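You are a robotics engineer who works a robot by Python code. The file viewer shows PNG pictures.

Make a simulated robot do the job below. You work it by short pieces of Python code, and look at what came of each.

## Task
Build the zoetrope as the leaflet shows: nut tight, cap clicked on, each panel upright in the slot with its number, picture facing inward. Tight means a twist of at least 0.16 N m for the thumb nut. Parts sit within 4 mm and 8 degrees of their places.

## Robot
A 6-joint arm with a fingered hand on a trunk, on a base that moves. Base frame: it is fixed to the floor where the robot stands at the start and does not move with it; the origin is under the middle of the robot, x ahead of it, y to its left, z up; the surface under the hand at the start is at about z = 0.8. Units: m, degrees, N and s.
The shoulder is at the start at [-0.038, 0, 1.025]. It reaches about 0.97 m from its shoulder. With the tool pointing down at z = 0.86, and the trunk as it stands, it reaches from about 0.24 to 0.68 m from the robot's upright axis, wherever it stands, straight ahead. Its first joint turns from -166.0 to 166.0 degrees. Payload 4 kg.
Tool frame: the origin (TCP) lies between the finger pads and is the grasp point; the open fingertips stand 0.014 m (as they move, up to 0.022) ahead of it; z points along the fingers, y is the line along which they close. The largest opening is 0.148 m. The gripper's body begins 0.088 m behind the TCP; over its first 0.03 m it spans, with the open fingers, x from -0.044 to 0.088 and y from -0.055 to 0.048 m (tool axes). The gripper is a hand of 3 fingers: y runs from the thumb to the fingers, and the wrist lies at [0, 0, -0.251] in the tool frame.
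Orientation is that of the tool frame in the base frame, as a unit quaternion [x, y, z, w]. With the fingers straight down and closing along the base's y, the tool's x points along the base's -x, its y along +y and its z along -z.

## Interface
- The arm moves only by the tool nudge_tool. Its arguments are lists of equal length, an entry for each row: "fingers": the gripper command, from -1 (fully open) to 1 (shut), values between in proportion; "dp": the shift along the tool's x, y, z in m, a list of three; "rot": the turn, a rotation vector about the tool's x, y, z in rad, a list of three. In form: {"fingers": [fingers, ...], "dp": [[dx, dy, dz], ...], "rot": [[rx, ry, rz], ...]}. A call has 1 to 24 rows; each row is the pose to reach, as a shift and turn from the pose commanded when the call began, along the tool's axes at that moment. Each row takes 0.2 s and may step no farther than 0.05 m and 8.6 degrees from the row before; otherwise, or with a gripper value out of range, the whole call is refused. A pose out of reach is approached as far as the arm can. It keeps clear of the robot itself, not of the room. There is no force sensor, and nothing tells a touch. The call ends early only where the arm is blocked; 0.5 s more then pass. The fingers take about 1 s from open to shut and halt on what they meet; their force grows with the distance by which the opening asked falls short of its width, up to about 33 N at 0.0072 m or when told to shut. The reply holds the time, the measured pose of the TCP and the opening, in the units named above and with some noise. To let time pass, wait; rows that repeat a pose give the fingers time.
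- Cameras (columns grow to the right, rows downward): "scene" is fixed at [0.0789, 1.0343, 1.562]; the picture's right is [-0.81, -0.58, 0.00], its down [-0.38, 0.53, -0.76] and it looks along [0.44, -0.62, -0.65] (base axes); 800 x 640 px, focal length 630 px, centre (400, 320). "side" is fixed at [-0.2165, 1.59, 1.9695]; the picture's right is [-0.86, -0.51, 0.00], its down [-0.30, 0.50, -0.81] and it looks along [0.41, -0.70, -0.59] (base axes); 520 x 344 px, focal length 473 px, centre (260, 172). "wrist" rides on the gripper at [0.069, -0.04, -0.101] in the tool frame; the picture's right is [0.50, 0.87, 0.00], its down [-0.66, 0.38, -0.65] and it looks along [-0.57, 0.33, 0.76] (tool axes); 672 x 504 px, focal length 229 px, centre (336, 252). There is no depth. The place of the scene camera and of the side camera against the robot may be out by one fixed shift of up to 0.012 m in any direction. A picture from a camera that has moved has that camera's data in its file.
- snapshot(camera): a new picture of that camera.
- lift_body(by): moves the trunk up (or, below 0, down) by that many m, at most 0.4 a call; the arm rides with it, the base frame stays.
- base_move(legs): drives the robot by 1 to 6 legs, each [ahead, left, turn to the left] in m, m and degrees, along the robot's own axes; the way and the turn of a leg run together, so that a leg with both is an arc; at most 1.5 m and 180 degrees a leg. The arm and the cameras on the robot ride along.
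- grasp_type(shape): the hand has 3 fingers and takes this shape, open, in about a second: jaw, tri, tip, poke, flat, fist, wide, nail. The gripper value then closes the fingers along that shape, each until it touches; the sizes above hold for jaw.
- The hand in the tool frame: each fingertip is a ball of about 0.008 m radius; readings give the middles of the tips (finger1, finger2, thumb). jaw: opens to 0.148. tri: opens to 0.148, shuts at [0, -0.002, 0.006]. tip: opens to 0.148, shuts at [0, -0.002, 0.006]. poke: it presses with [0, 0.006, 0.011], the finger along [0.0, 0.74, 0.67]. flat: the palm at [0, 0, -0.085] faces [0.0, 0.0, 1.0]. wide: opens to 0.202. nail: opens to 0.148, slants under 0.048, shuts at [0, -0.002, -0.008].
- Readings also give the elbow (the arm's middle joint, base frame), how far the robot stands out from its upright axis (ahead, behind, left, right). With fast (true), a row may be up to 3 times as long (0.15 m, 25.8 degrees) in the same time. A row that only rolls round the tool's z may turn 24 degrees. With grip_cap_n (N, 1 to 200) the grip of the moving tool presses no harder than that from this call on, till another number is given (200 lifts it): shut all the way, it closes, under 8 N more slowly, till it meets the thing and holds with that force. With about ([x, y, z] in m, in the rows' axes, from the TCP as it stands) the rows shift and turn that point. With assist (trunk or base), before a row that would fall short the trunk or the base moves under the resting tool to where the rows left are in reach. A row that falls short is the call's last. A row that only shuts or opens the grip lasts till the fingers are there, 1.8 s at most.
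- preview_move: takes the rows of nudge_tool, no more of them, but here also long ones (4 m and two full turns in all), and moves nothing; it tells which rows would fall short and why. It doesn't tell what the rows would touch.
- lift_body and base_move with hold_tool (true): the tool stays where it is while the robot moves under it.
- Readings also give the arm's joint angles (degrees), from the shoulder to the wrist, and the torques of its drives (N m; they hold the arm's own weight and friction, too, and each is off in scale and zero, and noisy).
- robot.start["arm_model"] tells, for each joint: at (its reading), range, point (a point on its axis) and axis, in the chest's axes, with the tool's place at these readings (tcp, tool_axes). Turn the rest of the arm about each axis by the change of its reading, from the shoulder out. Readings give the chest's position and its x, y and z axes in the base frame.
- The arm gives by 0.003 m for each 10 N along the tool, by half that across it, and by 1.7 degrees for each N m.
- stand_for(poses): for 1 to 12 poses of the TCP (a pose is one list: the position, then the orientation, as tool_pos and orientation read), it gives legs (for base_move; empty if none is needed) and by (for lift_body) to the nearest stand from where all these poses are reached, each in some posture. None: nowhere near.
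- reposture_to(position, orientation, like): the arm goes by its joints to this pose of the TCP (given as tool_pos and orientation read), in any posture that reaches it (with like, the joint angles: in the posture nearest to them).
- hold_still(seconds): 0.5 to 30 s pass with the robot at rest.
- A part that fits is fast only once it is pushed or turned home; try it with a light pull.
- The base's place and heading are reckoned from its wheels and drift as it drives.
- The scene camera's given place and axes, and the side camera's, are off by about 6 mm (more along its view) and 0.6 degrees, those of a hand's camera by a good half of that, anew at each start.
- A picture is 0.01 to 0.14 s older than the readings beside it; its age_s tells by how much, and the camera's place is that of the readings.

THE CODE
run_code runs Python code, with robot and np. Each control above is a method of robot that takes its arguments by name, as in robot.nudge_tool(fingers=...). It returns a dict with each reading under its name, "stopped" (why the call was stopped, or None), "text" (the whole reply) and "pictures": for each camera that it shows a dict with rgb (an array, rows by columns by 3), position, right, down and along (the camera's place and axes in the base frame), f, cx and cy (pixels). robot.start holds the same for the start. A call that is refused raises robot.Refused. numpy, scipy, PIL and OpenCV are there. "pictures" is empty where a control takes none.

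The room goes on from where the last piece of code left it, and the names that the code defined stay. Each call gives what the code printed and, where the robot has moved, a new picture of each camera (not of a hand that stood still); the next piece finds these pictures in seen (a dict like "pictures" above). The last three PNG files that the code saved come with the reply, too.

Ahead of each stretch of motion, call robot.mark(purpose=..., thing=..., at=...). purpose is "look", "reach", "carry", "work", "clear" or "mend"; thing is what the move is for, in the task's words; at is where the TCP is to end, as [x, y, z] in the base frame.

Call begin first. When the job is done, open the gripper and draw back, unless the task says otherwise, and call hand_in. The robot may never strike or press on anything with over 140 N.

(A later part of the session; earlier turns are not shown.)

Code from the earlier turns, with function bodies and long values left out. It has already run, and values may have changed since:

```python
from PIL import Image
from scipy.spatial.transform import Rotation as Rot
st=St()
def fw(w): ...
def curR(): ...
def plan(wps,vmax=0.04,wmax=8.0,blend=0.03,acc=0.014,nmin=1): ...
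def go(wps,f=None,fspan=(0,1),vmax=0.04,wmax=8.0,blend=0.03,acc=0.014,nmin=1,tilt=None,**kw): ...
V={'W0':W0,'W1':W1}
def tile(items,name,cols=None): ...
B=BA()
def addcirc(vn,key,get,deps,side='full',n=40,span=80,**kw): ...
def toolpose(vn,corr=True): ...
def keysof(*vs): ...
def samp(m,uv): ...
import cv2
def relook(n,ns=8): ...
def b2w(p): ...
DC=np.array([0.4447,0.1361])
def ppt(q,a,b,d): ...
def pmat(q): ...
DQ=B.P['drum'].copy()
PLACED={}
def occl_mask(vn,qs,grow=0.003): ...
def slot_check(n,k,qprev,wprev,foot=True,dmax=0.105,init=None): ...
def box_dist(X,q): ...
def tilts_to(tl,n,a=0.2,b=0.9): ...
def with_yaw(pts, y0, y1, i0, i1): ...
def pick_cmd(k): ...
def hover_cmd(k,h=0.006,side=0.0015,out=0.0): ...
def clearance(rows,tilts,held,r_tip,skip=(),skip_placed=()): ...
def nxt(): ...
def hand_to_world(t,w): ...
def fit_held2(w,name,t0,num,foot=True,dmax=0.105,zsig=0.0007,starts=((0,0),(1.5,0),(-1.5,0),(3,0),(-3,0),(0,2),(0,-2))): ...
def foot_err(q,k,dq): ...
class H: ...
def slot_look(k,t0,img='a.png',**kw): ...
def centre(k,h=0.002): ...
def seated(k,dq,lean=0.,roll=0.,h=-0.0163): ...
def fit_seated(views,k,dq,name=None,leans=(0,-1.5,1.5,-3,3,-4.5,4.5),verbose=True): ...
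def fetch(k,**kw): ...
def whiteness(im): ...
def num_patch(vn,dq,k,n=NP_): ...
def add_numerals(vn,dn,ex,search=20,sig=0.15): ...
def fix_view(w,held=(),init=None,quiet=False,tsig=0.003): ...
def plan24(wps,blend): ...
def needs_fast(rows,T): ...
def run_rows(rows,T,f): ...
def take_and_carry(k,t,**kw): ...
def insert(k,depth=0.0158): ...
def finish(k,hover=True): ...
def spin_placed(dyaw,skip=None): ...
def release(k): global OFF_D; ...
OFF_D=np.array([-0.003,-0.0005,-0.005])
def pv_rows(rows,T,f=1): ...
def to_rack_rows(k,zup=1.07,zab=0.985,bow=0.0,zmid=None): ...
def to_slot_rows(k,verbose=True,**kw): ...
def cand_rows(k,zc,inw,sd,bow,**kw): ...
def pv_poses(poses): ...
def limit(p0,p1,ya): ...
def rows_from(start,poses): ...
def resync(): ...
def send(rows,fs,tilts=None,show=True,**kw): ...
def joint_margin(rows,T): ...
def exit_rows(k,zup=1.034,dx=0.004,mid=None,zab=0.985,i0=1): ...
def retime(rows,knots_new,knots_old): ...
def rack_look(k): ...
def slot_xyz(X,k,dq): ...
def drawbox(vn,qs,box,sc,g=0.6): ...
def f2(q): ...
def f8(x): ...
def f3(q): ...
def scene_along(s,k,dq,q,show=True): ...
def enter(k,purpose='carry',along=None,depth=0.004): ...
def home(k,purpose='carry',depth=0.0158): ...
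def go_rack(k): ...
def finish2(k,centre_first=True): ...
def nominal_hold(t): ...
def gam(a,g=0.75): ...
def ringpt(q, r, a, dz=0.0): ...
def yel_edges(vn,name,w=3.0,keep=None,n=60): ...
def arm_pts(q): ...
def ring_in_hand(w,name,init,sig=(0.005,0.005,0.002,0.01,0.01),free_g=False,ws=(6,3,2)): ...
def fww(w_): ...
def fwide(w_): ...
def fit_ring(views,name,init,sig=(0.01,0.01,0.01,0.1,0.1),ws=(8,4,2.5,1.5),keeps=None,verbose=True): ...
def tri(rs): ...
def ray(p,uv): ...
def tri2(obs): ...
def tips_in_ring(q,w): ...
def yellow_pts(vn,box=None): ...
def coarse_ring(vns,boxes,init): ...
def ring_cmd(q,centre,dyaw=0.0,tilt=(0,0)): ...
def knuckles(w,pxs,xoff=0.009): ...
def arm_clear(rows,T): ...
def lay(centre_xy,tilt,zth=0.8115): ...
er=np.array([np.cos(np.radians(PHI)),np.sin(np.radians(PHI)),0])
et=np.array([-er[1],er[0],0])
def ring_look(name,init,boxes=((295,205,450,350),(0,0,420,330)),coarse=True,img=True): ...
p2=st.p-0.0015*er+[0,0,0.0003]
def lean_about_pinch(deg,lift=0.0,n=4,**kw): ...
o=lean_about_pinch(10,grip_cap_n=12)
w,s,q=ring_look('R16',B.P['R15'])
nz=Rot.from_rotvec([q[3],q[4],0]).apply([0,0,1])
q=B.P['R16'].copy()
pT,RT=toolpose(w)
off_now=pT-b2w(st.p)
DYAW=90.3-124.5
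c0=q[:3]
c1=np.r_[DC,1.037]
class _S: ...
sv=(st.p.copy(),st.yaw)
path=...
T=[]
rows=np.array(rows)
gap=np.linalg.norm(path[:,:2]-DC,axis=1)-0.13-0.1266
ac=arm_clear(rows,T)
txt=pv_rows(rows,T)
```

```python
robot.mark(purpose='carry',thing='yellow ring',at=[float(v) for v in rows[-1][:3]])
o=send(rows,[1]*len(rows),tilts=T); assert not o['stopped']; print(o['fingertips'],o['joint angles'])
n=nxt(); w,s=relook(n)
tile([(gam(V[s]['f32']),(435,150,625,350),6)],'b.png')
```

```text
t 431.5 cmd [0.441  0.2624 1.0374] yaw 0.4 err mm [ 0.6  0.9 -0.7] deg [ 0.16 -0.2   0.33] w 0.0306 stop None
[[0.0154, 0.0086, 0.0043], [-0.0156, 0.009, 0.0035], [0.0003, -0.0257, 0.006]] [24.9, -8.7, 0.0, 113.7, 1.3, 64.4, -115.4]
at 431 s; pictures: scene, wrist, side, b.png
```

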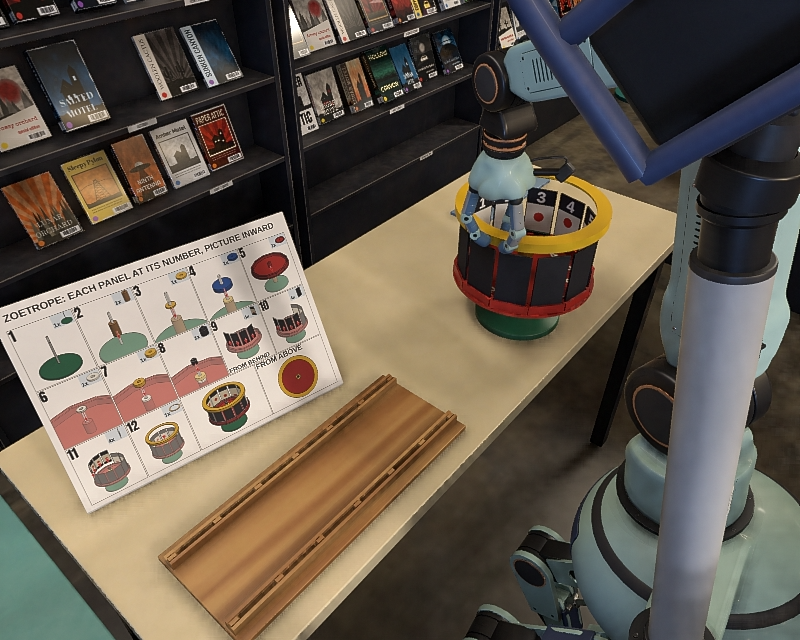

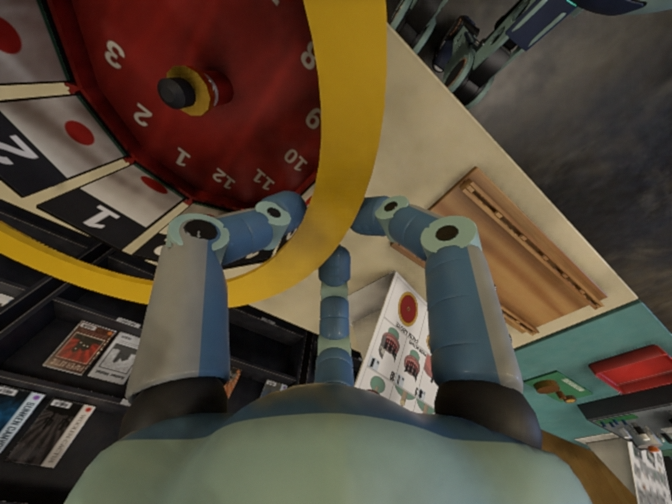

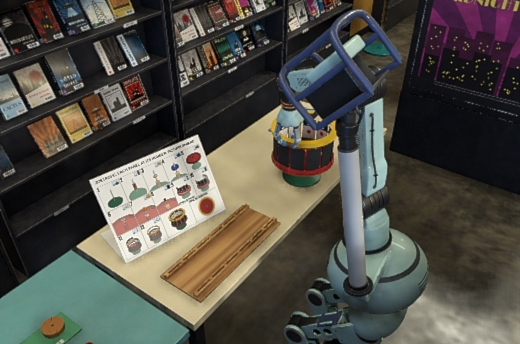

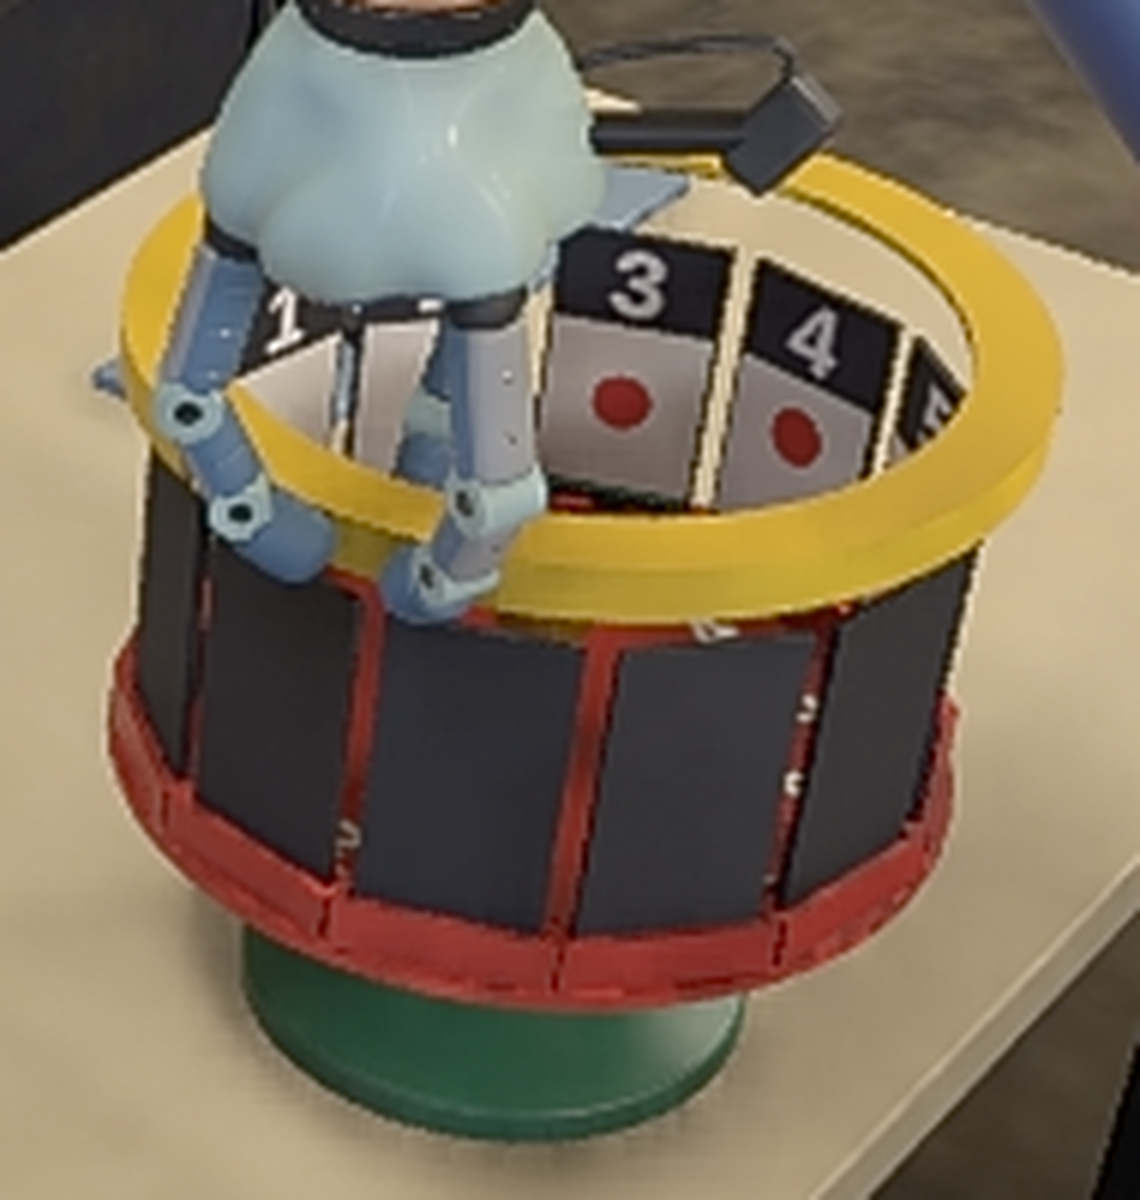

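```python
def noyellow(vn,grow=7):
    a=V[vn]['f32']; m=((a[...,0]>60)&(a[...,2]<0.45*a[...,0])&(a[...,1]>0.6*a[...,0])).astype(np.uint8)
    m=cv2.morphologyEx(m,cv2.MORPH_OPEN,np.ones((3,3),np.uint8)); n_,lab,stt,_=cv2.connectedComponentsWithStats(m); m=np.isin(lab,[i for i in range(1,n_) if stt[i,4]>(2500 if vn[0]=='W' else 60)]).astype(np.uint8)
    m=cv2.dilate(m,np.ones((grow,grow),np.uint8))>0; return lambda uv:~samp(m,uv)
def fix_view2(w):
    dn='dr'+w
    for k in keysof(w): del B.obs[k]
    B.add('n_'+w,np.zeros(6),np.r_[[0.003]*3,[0.002]*3],mean=np.zeros(6)); B.add(dn,DQ,[1e-5,1e-5,1e-5,0.003,0.003,0.05]); ky=noyellow(w,3)
    def exf(g): k1=occl_mask(w,list(PLACED.values()),grow=g); return lambda u:k1(u)&ky(u)
    for it,se in enumerate((28,12,8)):
        kn=add_numerals(w,dn,exf(0.001),search=se,sig=(1.0,0.3,0.15)[it])
        if kn: B.solve(['n_'+w,dn],kn,it=6)
    addcirc(w,'capf',lambda P:(P[dn][0],P[dn][1],0.9686,0.0083),[dn],'far',n=12,span=60,w=1.5,ming=6,keep=exf(0.003)); B.solve(['n_'+w,dn],keysof(w),it=4)
    p,R=toolpose(w); rn=np.concatenate([B.res1(k,B.P) for k in kn]) if kn else np.zeros(1)
    print('drum: numerals',[int(k[1][1:]) for k in kn],'rms %.2f'%rn.std(),'yaw %.2f'%np.degrees(B.P[dn][5]),'tilt',np.round(np.degrees(B.P[dn][3:5]),2),'tool-cmd',np.round((p-b2w(V[w]['cmd'][0]))*1000,1))
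    return B.P[dn]
def ring_over_drum(w,s,name,init):
    dq=fix_view2(w)
    qs=fit_ring([s],name+'s',init,ws=(12,8,4,2.5,2)); qw=fit_ring([w],name+'w',init,sig=(0.005,0.005,0.005,0.03,0.03),ws=(16,10,6,4,2.5,2)); tips_in_ring(qw,w)
    for k in [k for k in B.obs if k[0] in (w,s) and k[1].startswith(name)]: del B.obs[k]
    q=fit_ring([s,w],name,qw,ws=(6,4,2.5,2)); Z=ringpt(q,0.13,np.linspace(0,2*np.pi,72),0.0145)
    print('off the axis mm: scene',np.round((qs[:2]-DC)*1000,1),'wrist',np.round((qw[:2]-DC)*1000,1),'both',np.round((q[:2]-DC)*1000,1),'skirt %.4f %.4f lowest at %.0f'%(Z[:,2].min(),Z[:,2].max(),np.degrees(np.linspace(0,2*np.pi,72)[Z[:,2].argmin()])))
    Image.fromarray(B.draw(w,np.array((0,0,480,340)),2.8)).save('a.png'); Image.fromarray(B.draw(s,np.array((440,160,625,330)),7)).save('b.png')
    return dq,q
dq,q=ring_over_drum(w,s,'R17',np.r_[DC,1.037,0,0])
```

```text
drum: numerals [1, 2, 3, 10, 11, 12] rms 0.04 yaw 15.35 tilt [-0.17  0.12] tool-cmd [-0.3  1.2  0. ]
ring [0.4463 0.1337 1.037 ] tilt [-0.4   0.58] [('S167', 103, 0.38)]
ring [0.4456 0.1343 1.0389] tilt [0.  0.1] [('W167', 57, 0.3)]
f1 r 0.1367 z -0.0061 az 98 | f2 r 0.1369 z -0.0057 az 85 | thumb r 0.1014 z -0.0059 az 91 | 
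ring [0.446  0.1346 1.0385] tilt [-0.3   0.04] [('S167', 100, 0.46), ('W167', 57, 0.41)]
off the axis mm: scene [ 1.6 -2.4] wrist [ 0.9 -1.8] both [ 1.3 -1.5] skirt 1.0233 1.0246 lowest at 81
at 431 s; pictures: a.png, b.png
```

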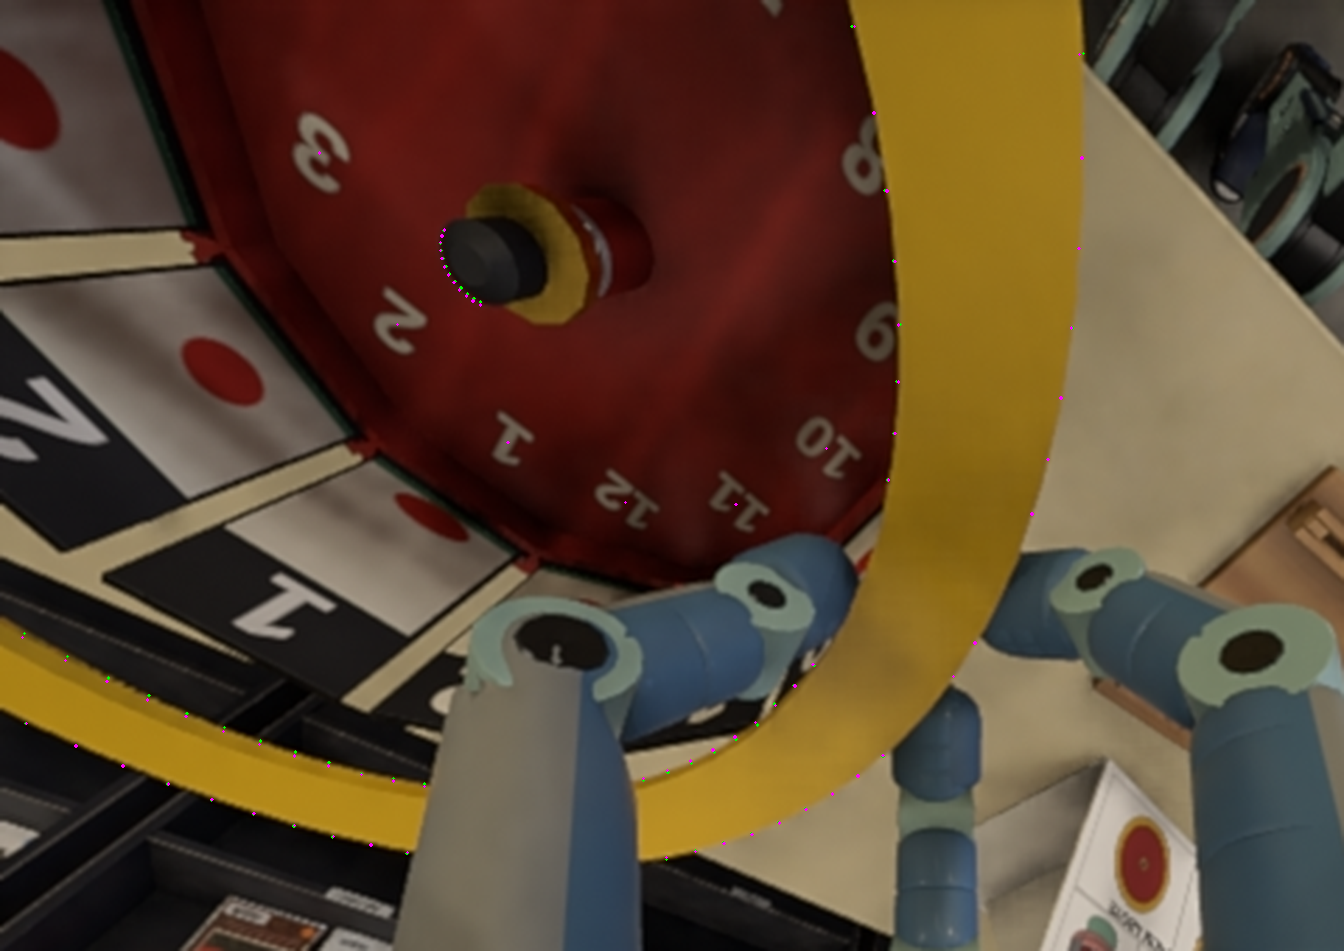

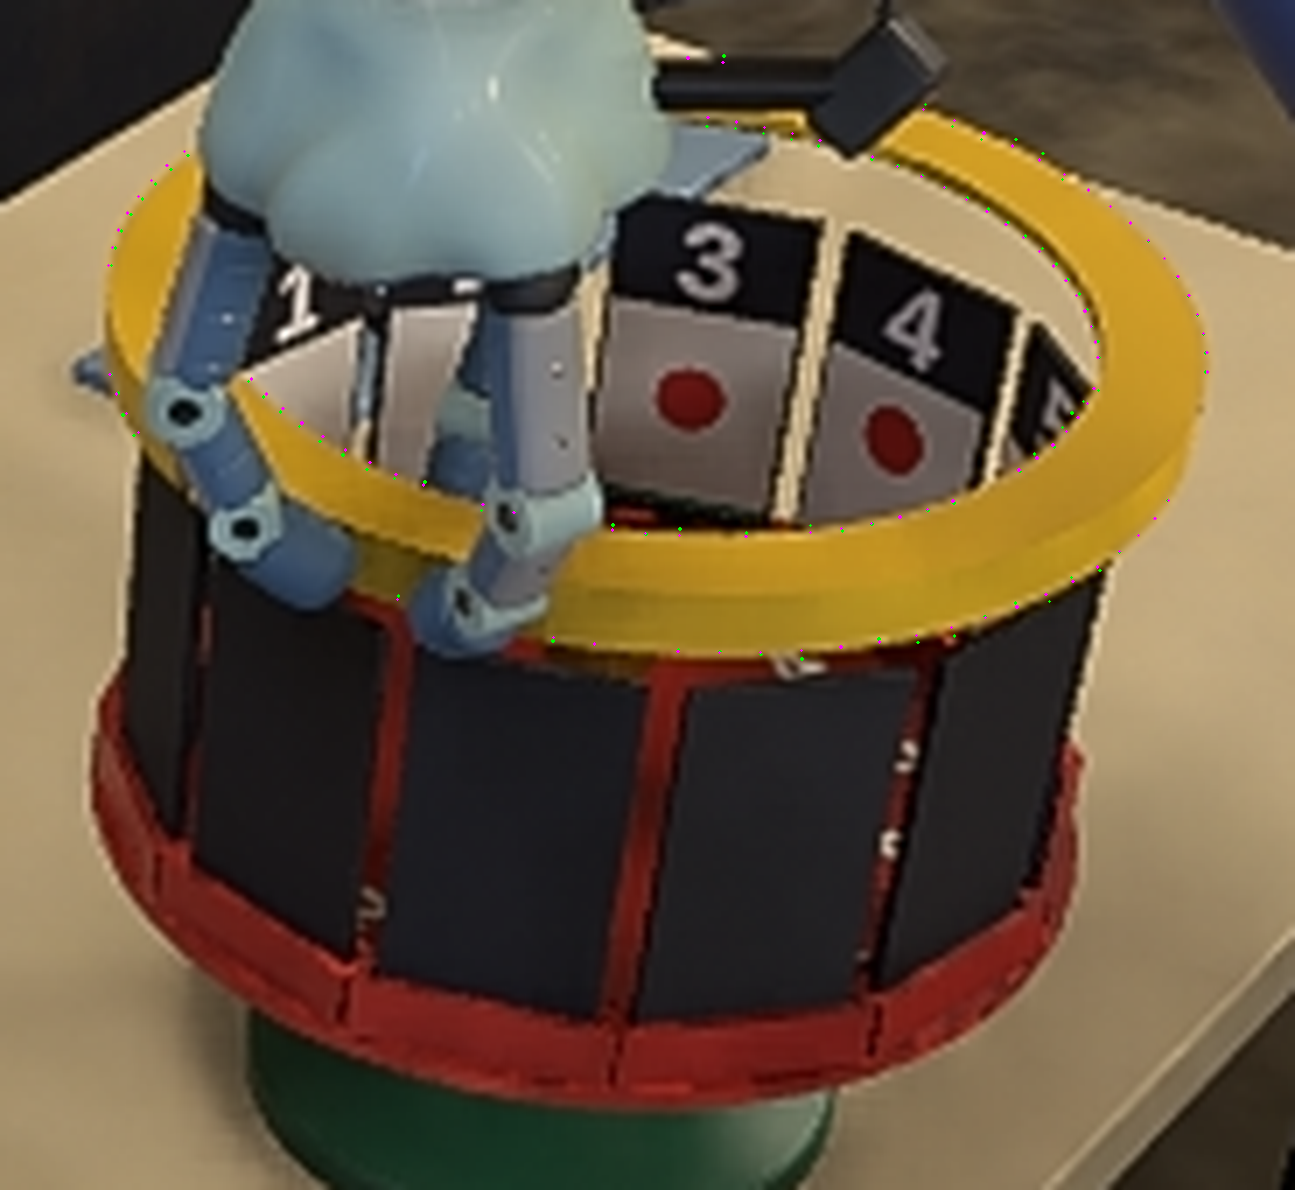

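```python
dqm=DQ.copy(); dqm[3:5]=np.radians([-0.12,0.08]); dqm[5]=np.radians(15.31)
P0={k:v.copy() for k,v in PLACED.items()}
for k in PLACED: PLACED[k]=seated(k,dqm,0)
res={}
for k,views in ((1,['W149','W167','W140','W136']),(2,['W149','W167','W141','W137','W144']),(3,['W149','W141','W144','W137']),(4,['W149','W144','W147']),(5,['W144','S149']),(6,['S149']),(7,['S149','S167']),(8,['S149','S167']),(9,['S149','S167']),(10,['S149','S167','W143']),(11,['W149','W148'])):
    res[k]=fit_seated(views,k,dqm,name='g%d_'%k,leans=(0,-2,2))
    c=np.array([ppt(res[k],a_*0.02685,-0.00175,0) for a_ in (1,-1)]); print('   outer corners r',np.round(np.linalg.norm(c[:,:2]-DC,axis=1)*1000,1))
drawbox('S149',[(q_,'lime') for q_ in res.values()],np.array((450,175,610,325)),8).save('a.png')
drawbox('W167',[(res[k],'lime') for k in (1,2,3)],np.array((0,0,260,270)),4).save('b.png')
```

```text
panel 1 (np.int64(99), 139) foot [ -0.3   0.4 -15.9] yaw 0.3 lean(in+) 0.42 roll 0.01 top apothem 114.7 z 1.0079
   outer corners r [119.8 119.3]
panel 2 (np.int64(125), 161) foot [ -0.2   0.6 -15.8] yaw -0.3 lean(in+) 0.58 roll -0.26 top apothem 114.3 z 1.0080
   outer corners r [119.  119.2]
panel 3 (np.int64(118), 137) foot [ -0.8   0.9 -16.4] yaw -0.2 lean(in+) 0.05 roll 0.11 top apothem 115.9 z 1.0073
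   outer corners r [120.8 120.5]
panel 4 (np.int64(124), 129) foot [ -1.    0.1 -15.6] yaw -0.6 lean(in+) 2.73 roll -0.13 top apothem 111.0 z 1.0078
   outer corners r [115.6 116.2]
panel 5 (np.int64(46), 48) foot [ -0.6  -0.4 -16.1] yaw -0.4 lean(in+) 0.57 roll 0.10 top apothem 114.7 z 1.0073
   outer corners r [119.2 119.7]
panel 6 (np.int64(22), 29) foot [ -2.   -0.3 -16.3] yaw -0.1 lean(in+) 0.94 roll 0.00 top apothem 115.4 z 1.0069
   outer corners r [120.  120.3]
panel 7 (np.int64(34), 47) foot [ -1.9   2.2 -16.4] yaw -2.7 lean(in+) -0.54 roll 0.04 top apothem 118.1 z 1.0068
   outer corners r [122.2 123.6]
panel 8 (np.int64(48), 72) foot [ -4.1   1.5 -16.3] yaw -1.0 lean(in+) 0.05 roll 0.09 top apothem 119.2 z 1.0069
   outer corners r [123.9 124. ]
panel 9 (np.int64(60), 80) foot [ -0.4  -0.2 -16.3] yaw 0.4 lean(in+) -1.65 roll -0.02 top apothem 118.7 z 1.0069
   outer corners r [123.6 123.3]
panel 10 (np.int64(35), 42) foot [  0.4  -0.4 -16.4] yaw -0.7 lean(in+) -0.06 roll -0.02 top apothem 114.9 z 1.0070
   outer corners r [119.3 120.1]
panel 11 (np.int64(63), 83) foot [  0.2  -0.1 -15.3] yaw 0.1 lean(in+) -0.05 roll -0.01 top apothem 115.1 z 1.0082
   outer corners r [119.9 119.9]
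at 431 s; pictures: a.png, b.png
```

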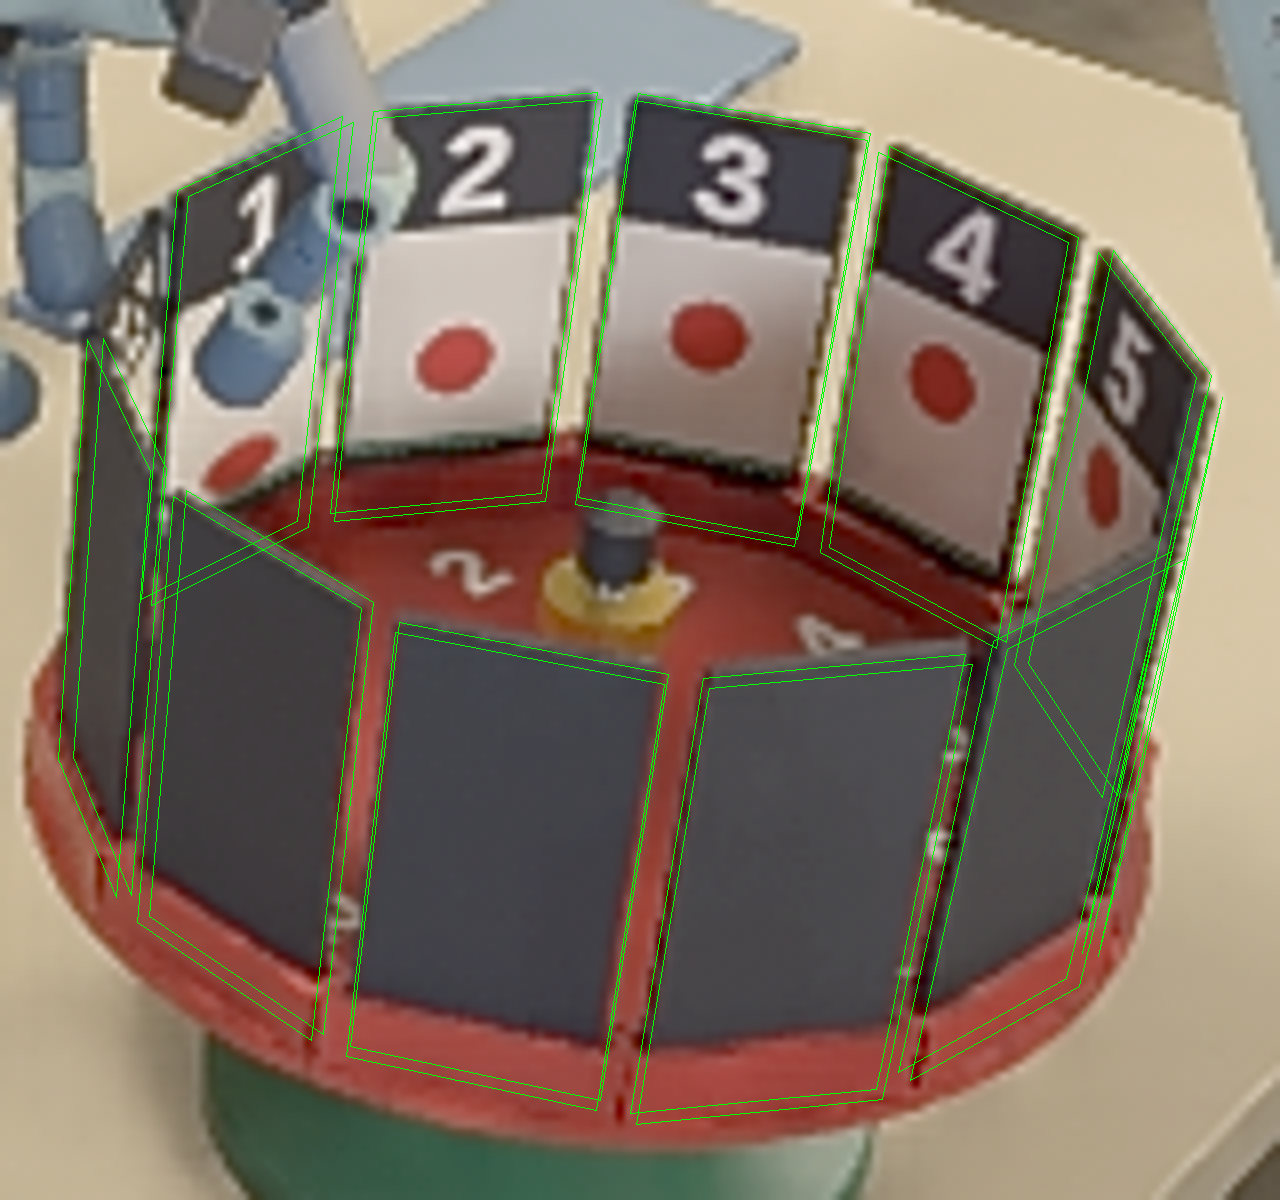

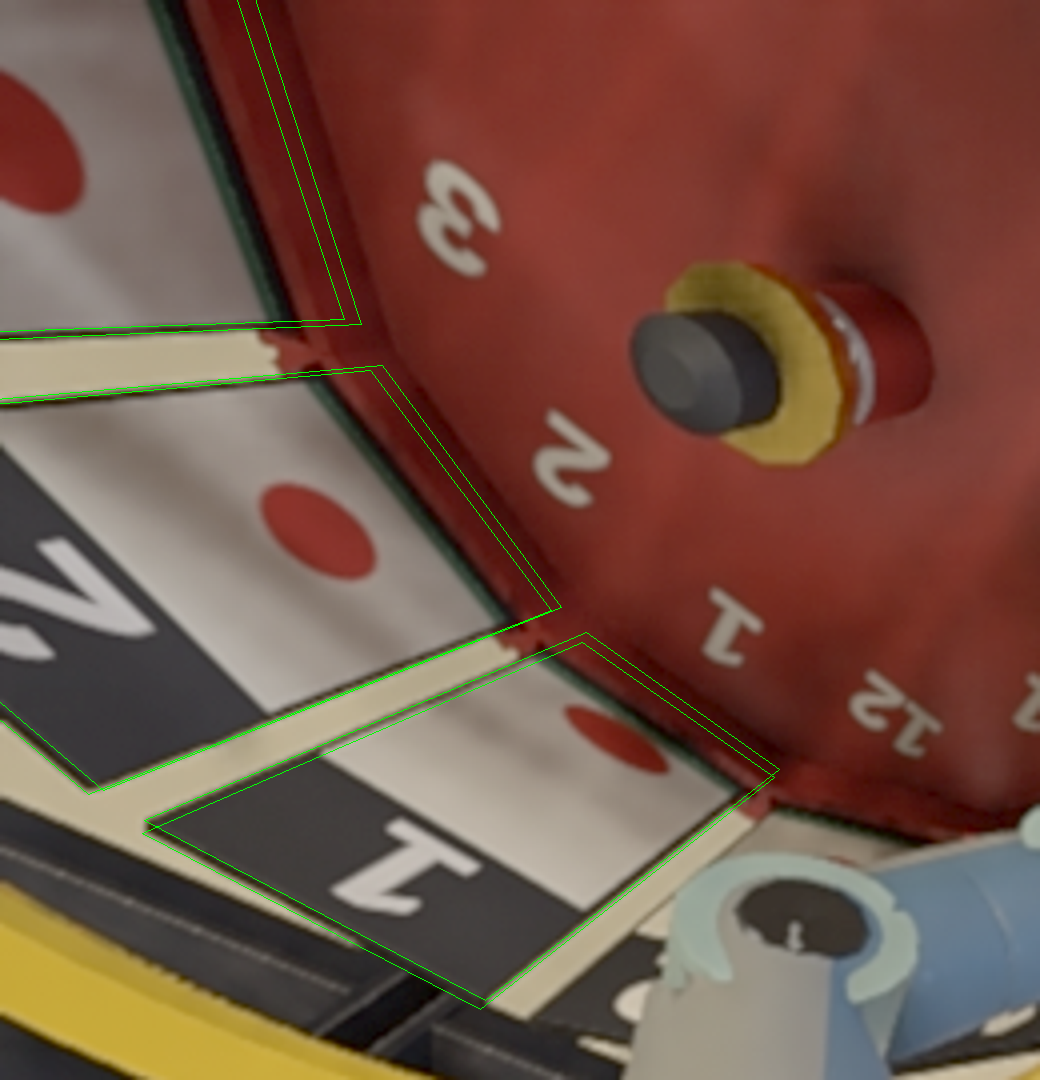

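```python
import inspect
n=nxt(); w,s=relook(n); print(w,s)
dq,q=ring_over_drum(w,s,'R18',B.P['R17'])
print(dq,q)
Image.fromarray(V[w]['rgb'] if isinstance(V[w],dict) else V[w]).save('c.png')
```

```text
W168 S168
drum: numerals [1, 2, 3, 10, 11, 12] rms 0.04 yaw 15.35 tilt [-0.17  0.13] tool-cmd [-0.3  1.2  0. ]
ring [0.4464 0.1336 1.0369] tilt [-0.4   0.57] [('S168', 103, 0.38)]
ring [0.4457 0.1344 1.0391] tilt [-0.22  0.27] [('W168', 56, 0.33)]
f1 r 0.1366 z -0.0058 az 98 | f2 r 0.1369 z -0.0053 az 85 | thumb r 0.1013 z -0.0057 az 91 | 
ring [0.4461 0.1348 1.0384] tilt [-0.43  0.07] [('S168', 99, 0.43), ('W168', 57, 0.42)]
off the axis mm: scene [ 1.7 -2.5] wrist [ 1.  -1.7] both [ 1.4 -1.3] skirt 1.0229 1.0249 lowest at 81
[ 0.4447  0.1361  0.9285 -0.003   0.0022  0.2679] [ 0.4461  0.1348  1.0384 -0.0076  0.0012]
at 431 s; pictures: a.png, b.png, c.png
```

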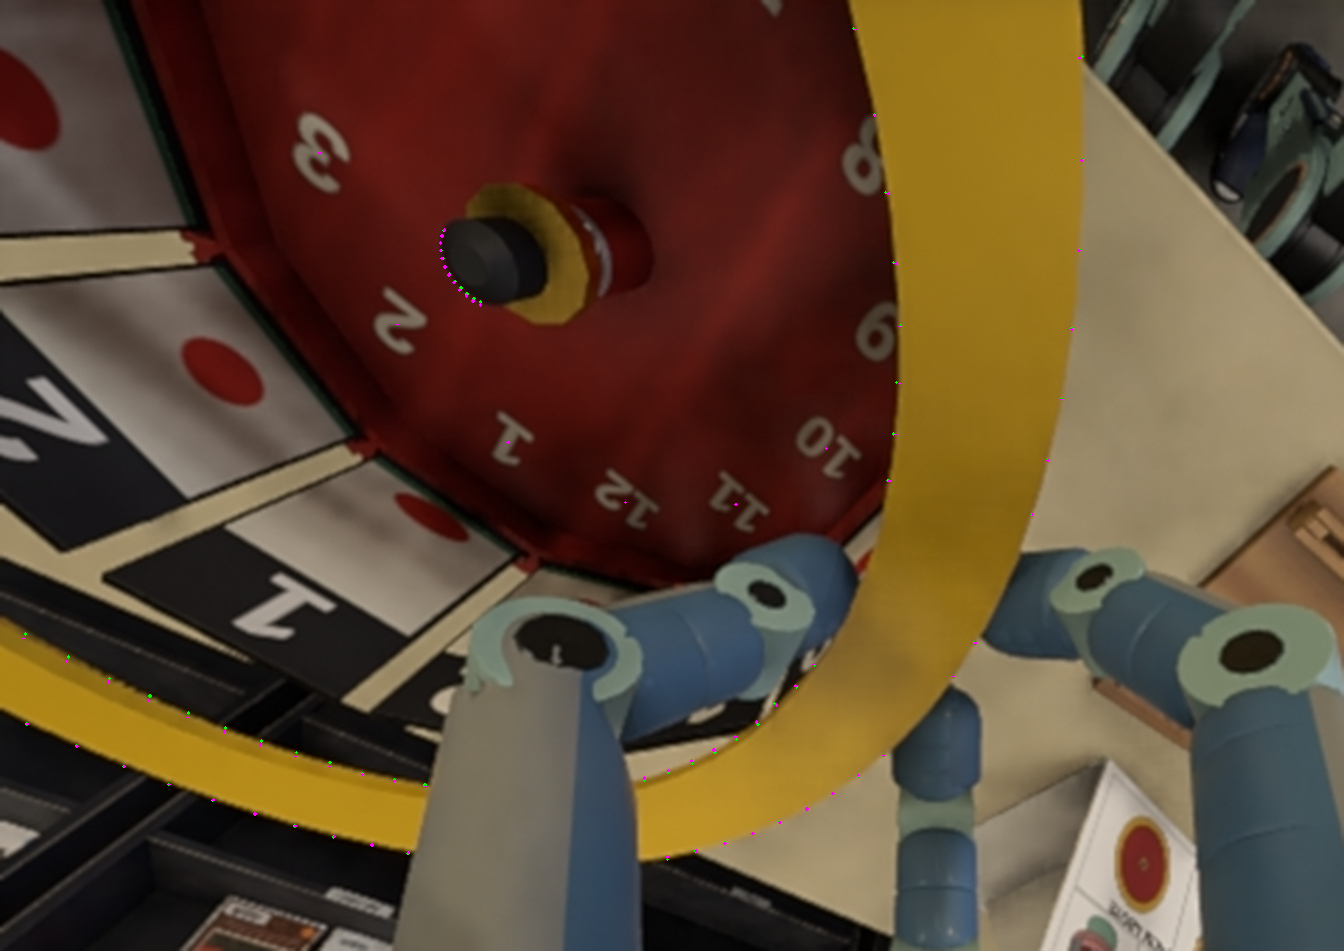

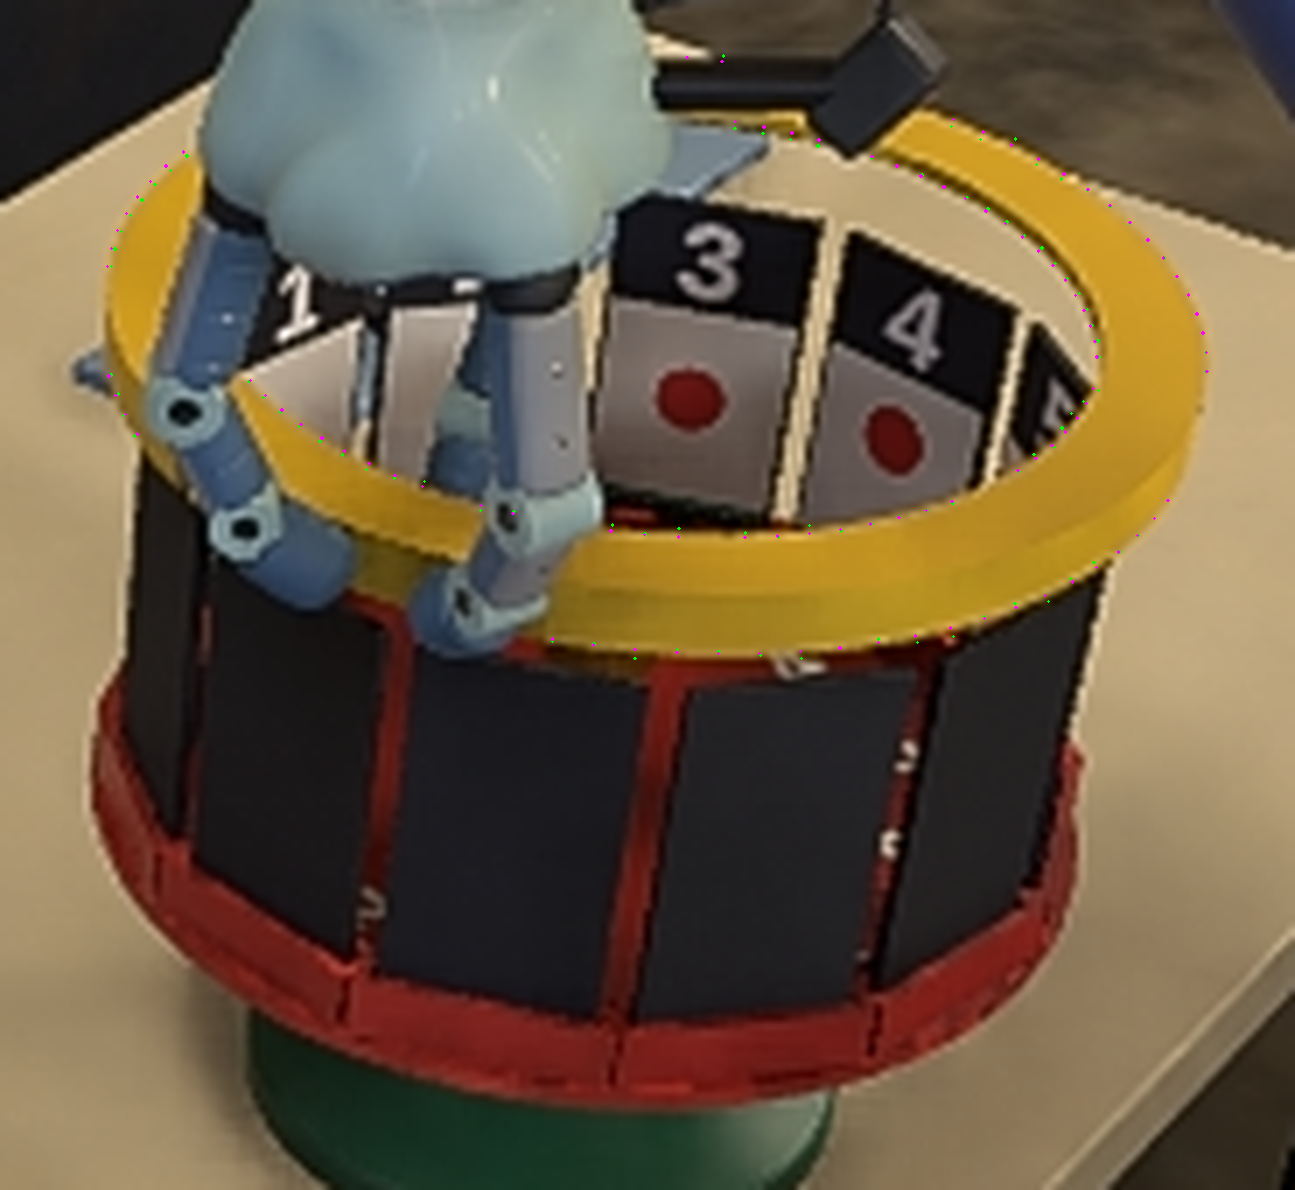

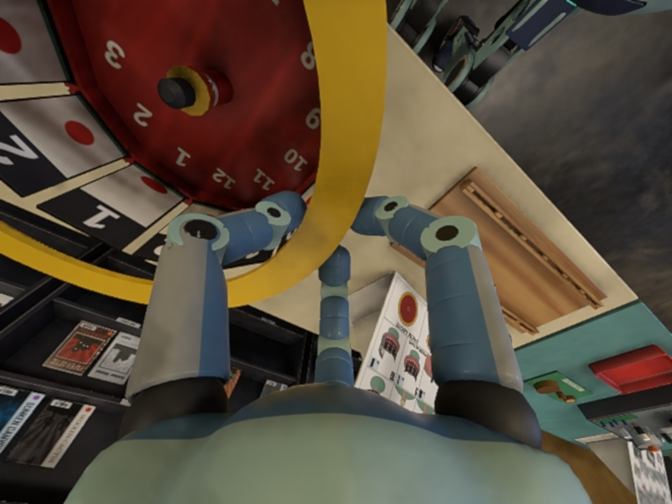

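```python
pn,ya,tl=ring_cmd(q,np.r_[DC,1.0240]); print(pn,ya,np.degrees(tl.as_rotvec()),np.degrees(st.tilt.as_rotvec()))
pe,_,_=ring_cmd(q,np.r_[DC,1.0110])
robot.mark(purpose='carry',thing='ring',at=[float(x) for x in pe])
o=go([(pn,ya)],tilt=tl,vmax=0.008,acc=0.004,nmin=3)
n=nxt(); w,s=relook(n); print(w,s)
dq,q=ring_over_drum(w,s,'R19',np.r_[DC,1.024,0,0])
```

```text
[0.4396 0.2637 1.024 ] 0.3649241951692943 [-3.045   0.8214  0.    ] [-3.479   0.8893 -0.    ]
t 432.4 cmd [0.4396 0.2637 1.024 ] yaw 0.4 err mm [ 0.1 -0.1  0.4] deg [-0.05  0.09  0.21] w 0.0306 stop None
W169 S169
drum: numerals [1, 2, 3, 10, 11, 12] rms 0.05 yaw 15.47 tilt [-0.16  0.12] tool-cmd [-1.6 -0.  -0.2]
ring [0.4443 0.1331 1.0226] tilt [-0.2   0.97] [('S169', 103, 0.25)]
ring [0.4433 0.1344 1.0252] tilt [-0.11  0.59] [('W169', 57, 0.31)]
f1 r 0.1367 z -0.0059 az 98 | f2 r 0.1369 z -0.0053 az 85 | thumb r 0.1014 z -0.0058 az 92 | 
ring [0.4436 0.1346 1.0244] tilt [0.04 0.42] [('S169', 102, 0.34), ('W169', 58, 0.43)]
off the axis mm: scene [-0.4 -3. ] wrist [-1.4 -1.7] both [-1.1 -1.5] skirt 1.0089 1.0108 lowest at 355
at 432 s; pictures: scene, wrist, side, a.png, b.png
```

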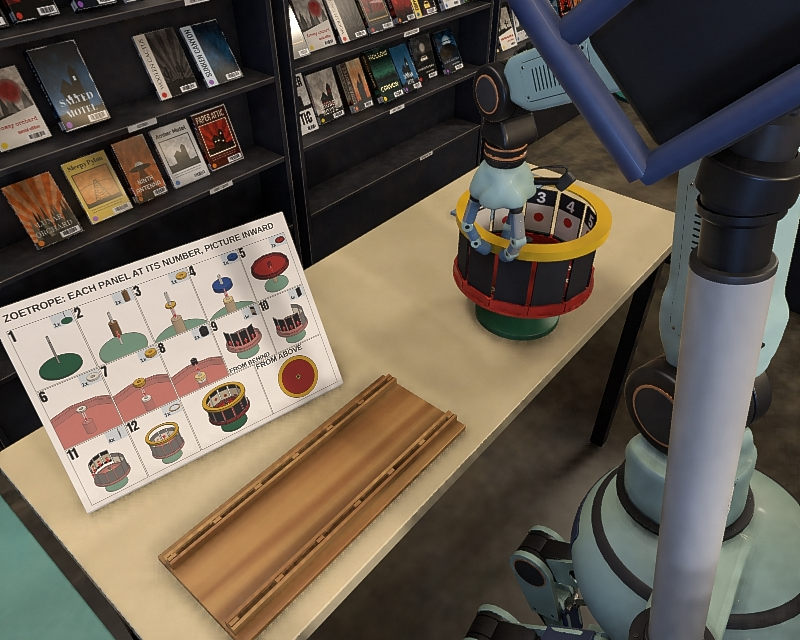

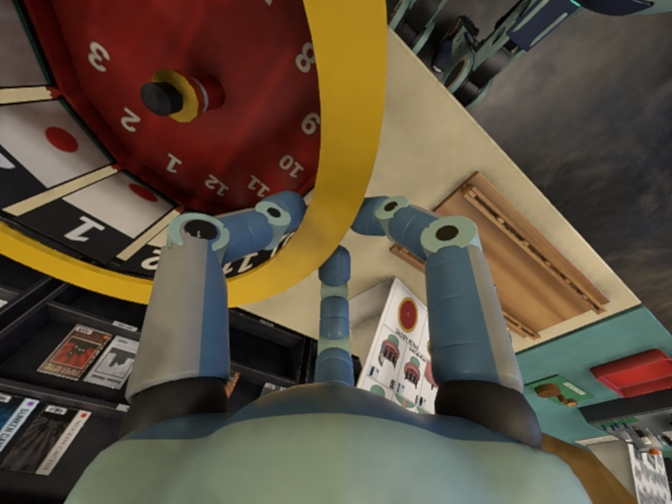

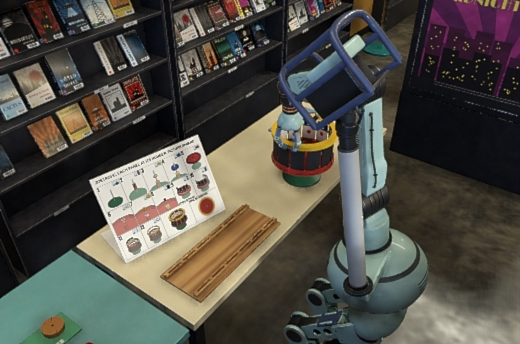

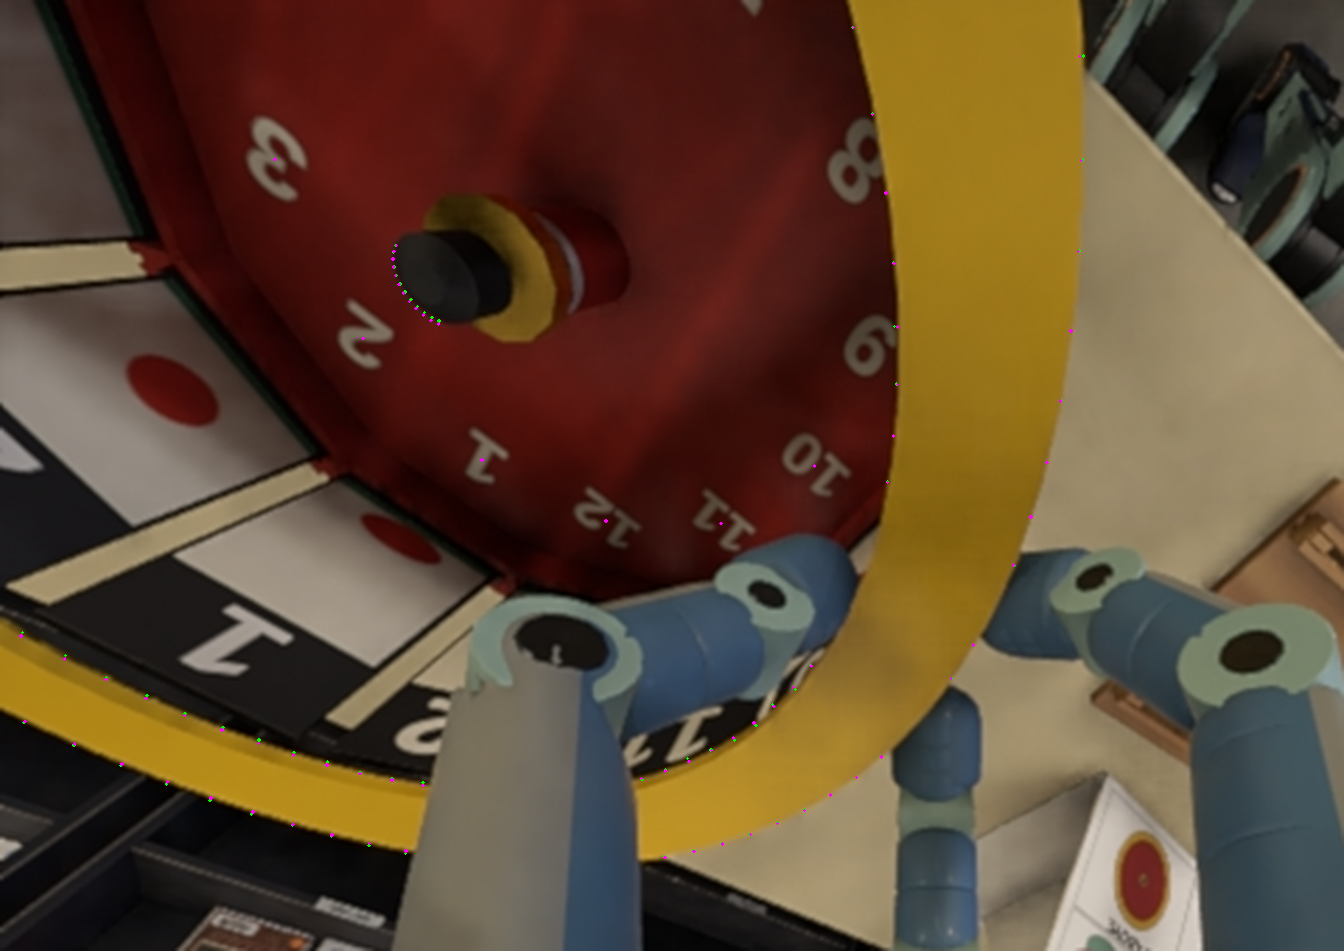

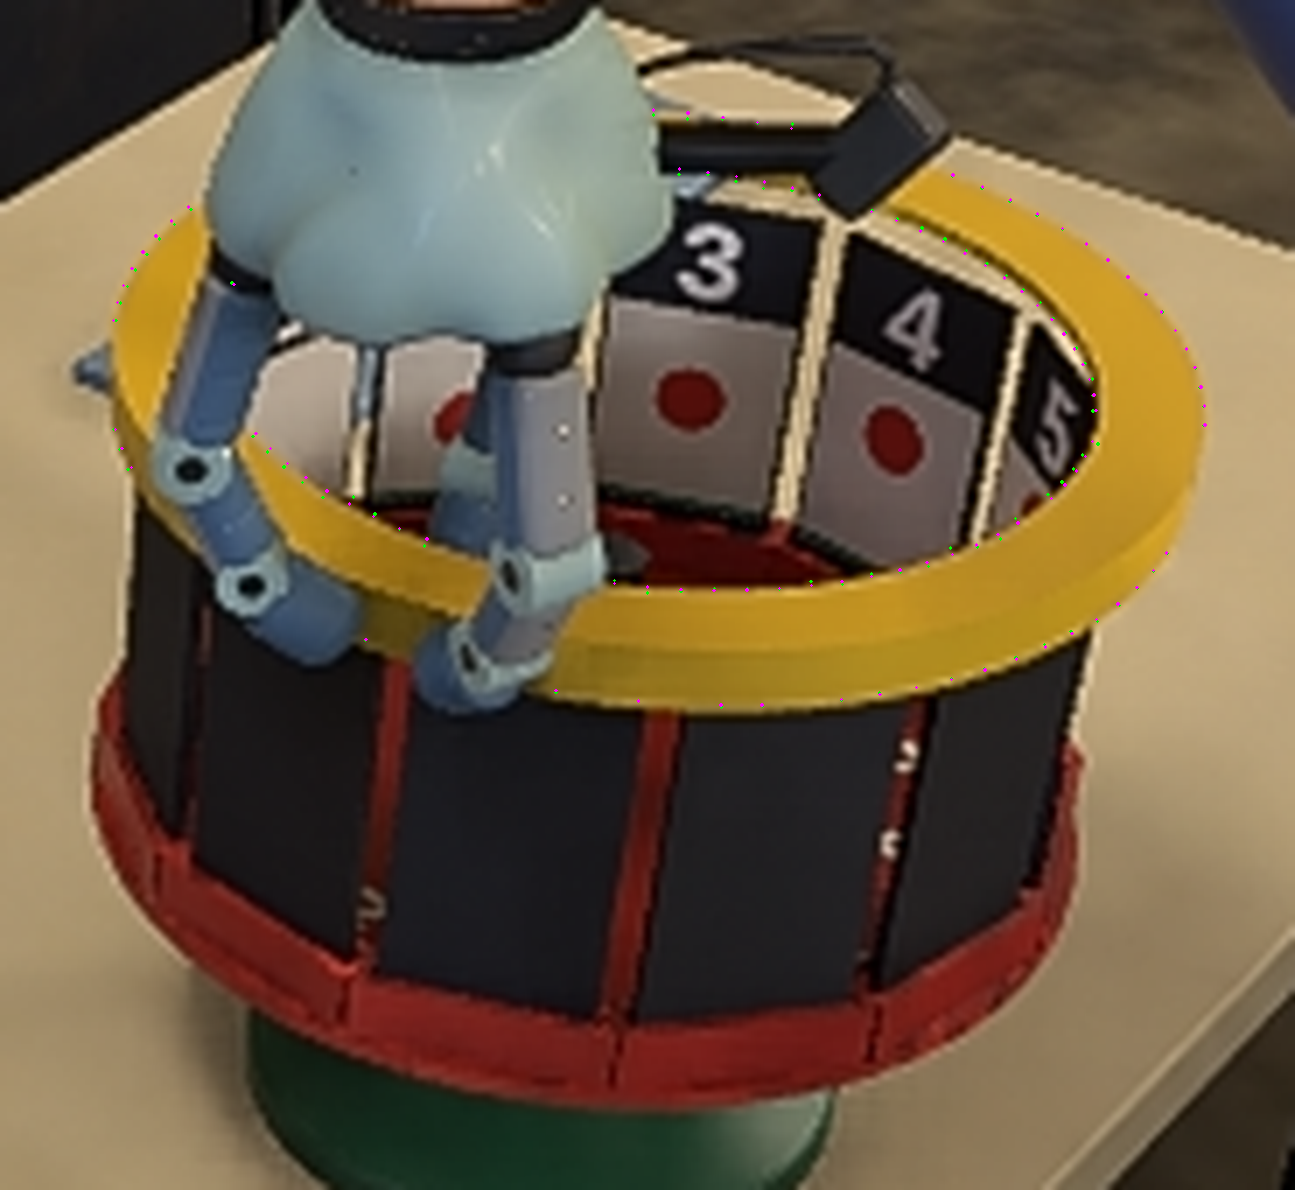

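```python
q2=q.copy(); q2[3:]=[0.0,0.004]
p1,ya,tl=ring_cmd(q2,np.r_[DC,1.0228]); p2,_,_=ring_cmd(q2,np.r_[DC,1.0118]); print(p1,p2,ya,np.degrees(tl.as_rotvec()))
rows=np.array([np.r_[p1,ya]]+[np.r_[p1+(p2-p1)*t,ya] for t in (0.22,0.5,0.78,1.0)])
o=send(rows,[1.0]*5,tilts=[tl]*5)
n=nxt(); w,s=relook(n); print(w,s)
dq,q=ring_over_drum(w,s,'R20',np.r_[DC,1.012,0,0])
```

```text
[0.4408 0.2653 1.0224] [0.4408 0.2653 1.0114] 0.35882954767700426 [-3.0454  0.5924 -0.    ]
t 433.8 cmd [0.4408 0.2653 1.0114] yaw 0.4 err mm [-0.7  0.6  1.6] deg [-0.05  0.32  0.21] w 0.0306 stop None
W170 S170
drum: numerals [1, 2, 3, 10, 11] rms 0.05 yaw 15.32 tilt [-0.13  0.09] tool-cmd [-0.4  1.2  0.8]
ring [0.446  0.1348 1.0106] tilt [-0.42  0.42] [('S170', 100, 0.4)]
ring [0.4451 0.1371 1.0134] tilt [0.02 0.47] [('W170', 57, 0.22)]
f1 r 0.1367 z -0.0059 az 97 | f2 r 0.1370 z -0.0054 az 84 | thumb r 0.1014 z -0.0059 az 91 | 
ring [0.4453 0.1373 1.0129] tilt [0.01 0.31] [('S170', 97, 0.34), ('W170', 57, 0.35)]
off the axis mm: scene [ 1.3 -1.3] wrist [0.4 1. ] both [0.6 1.2] skirt 0.9977 0.9991 lowest at 0
at 434 s; pictures: scene, wrist, side, a.png, b.png
```

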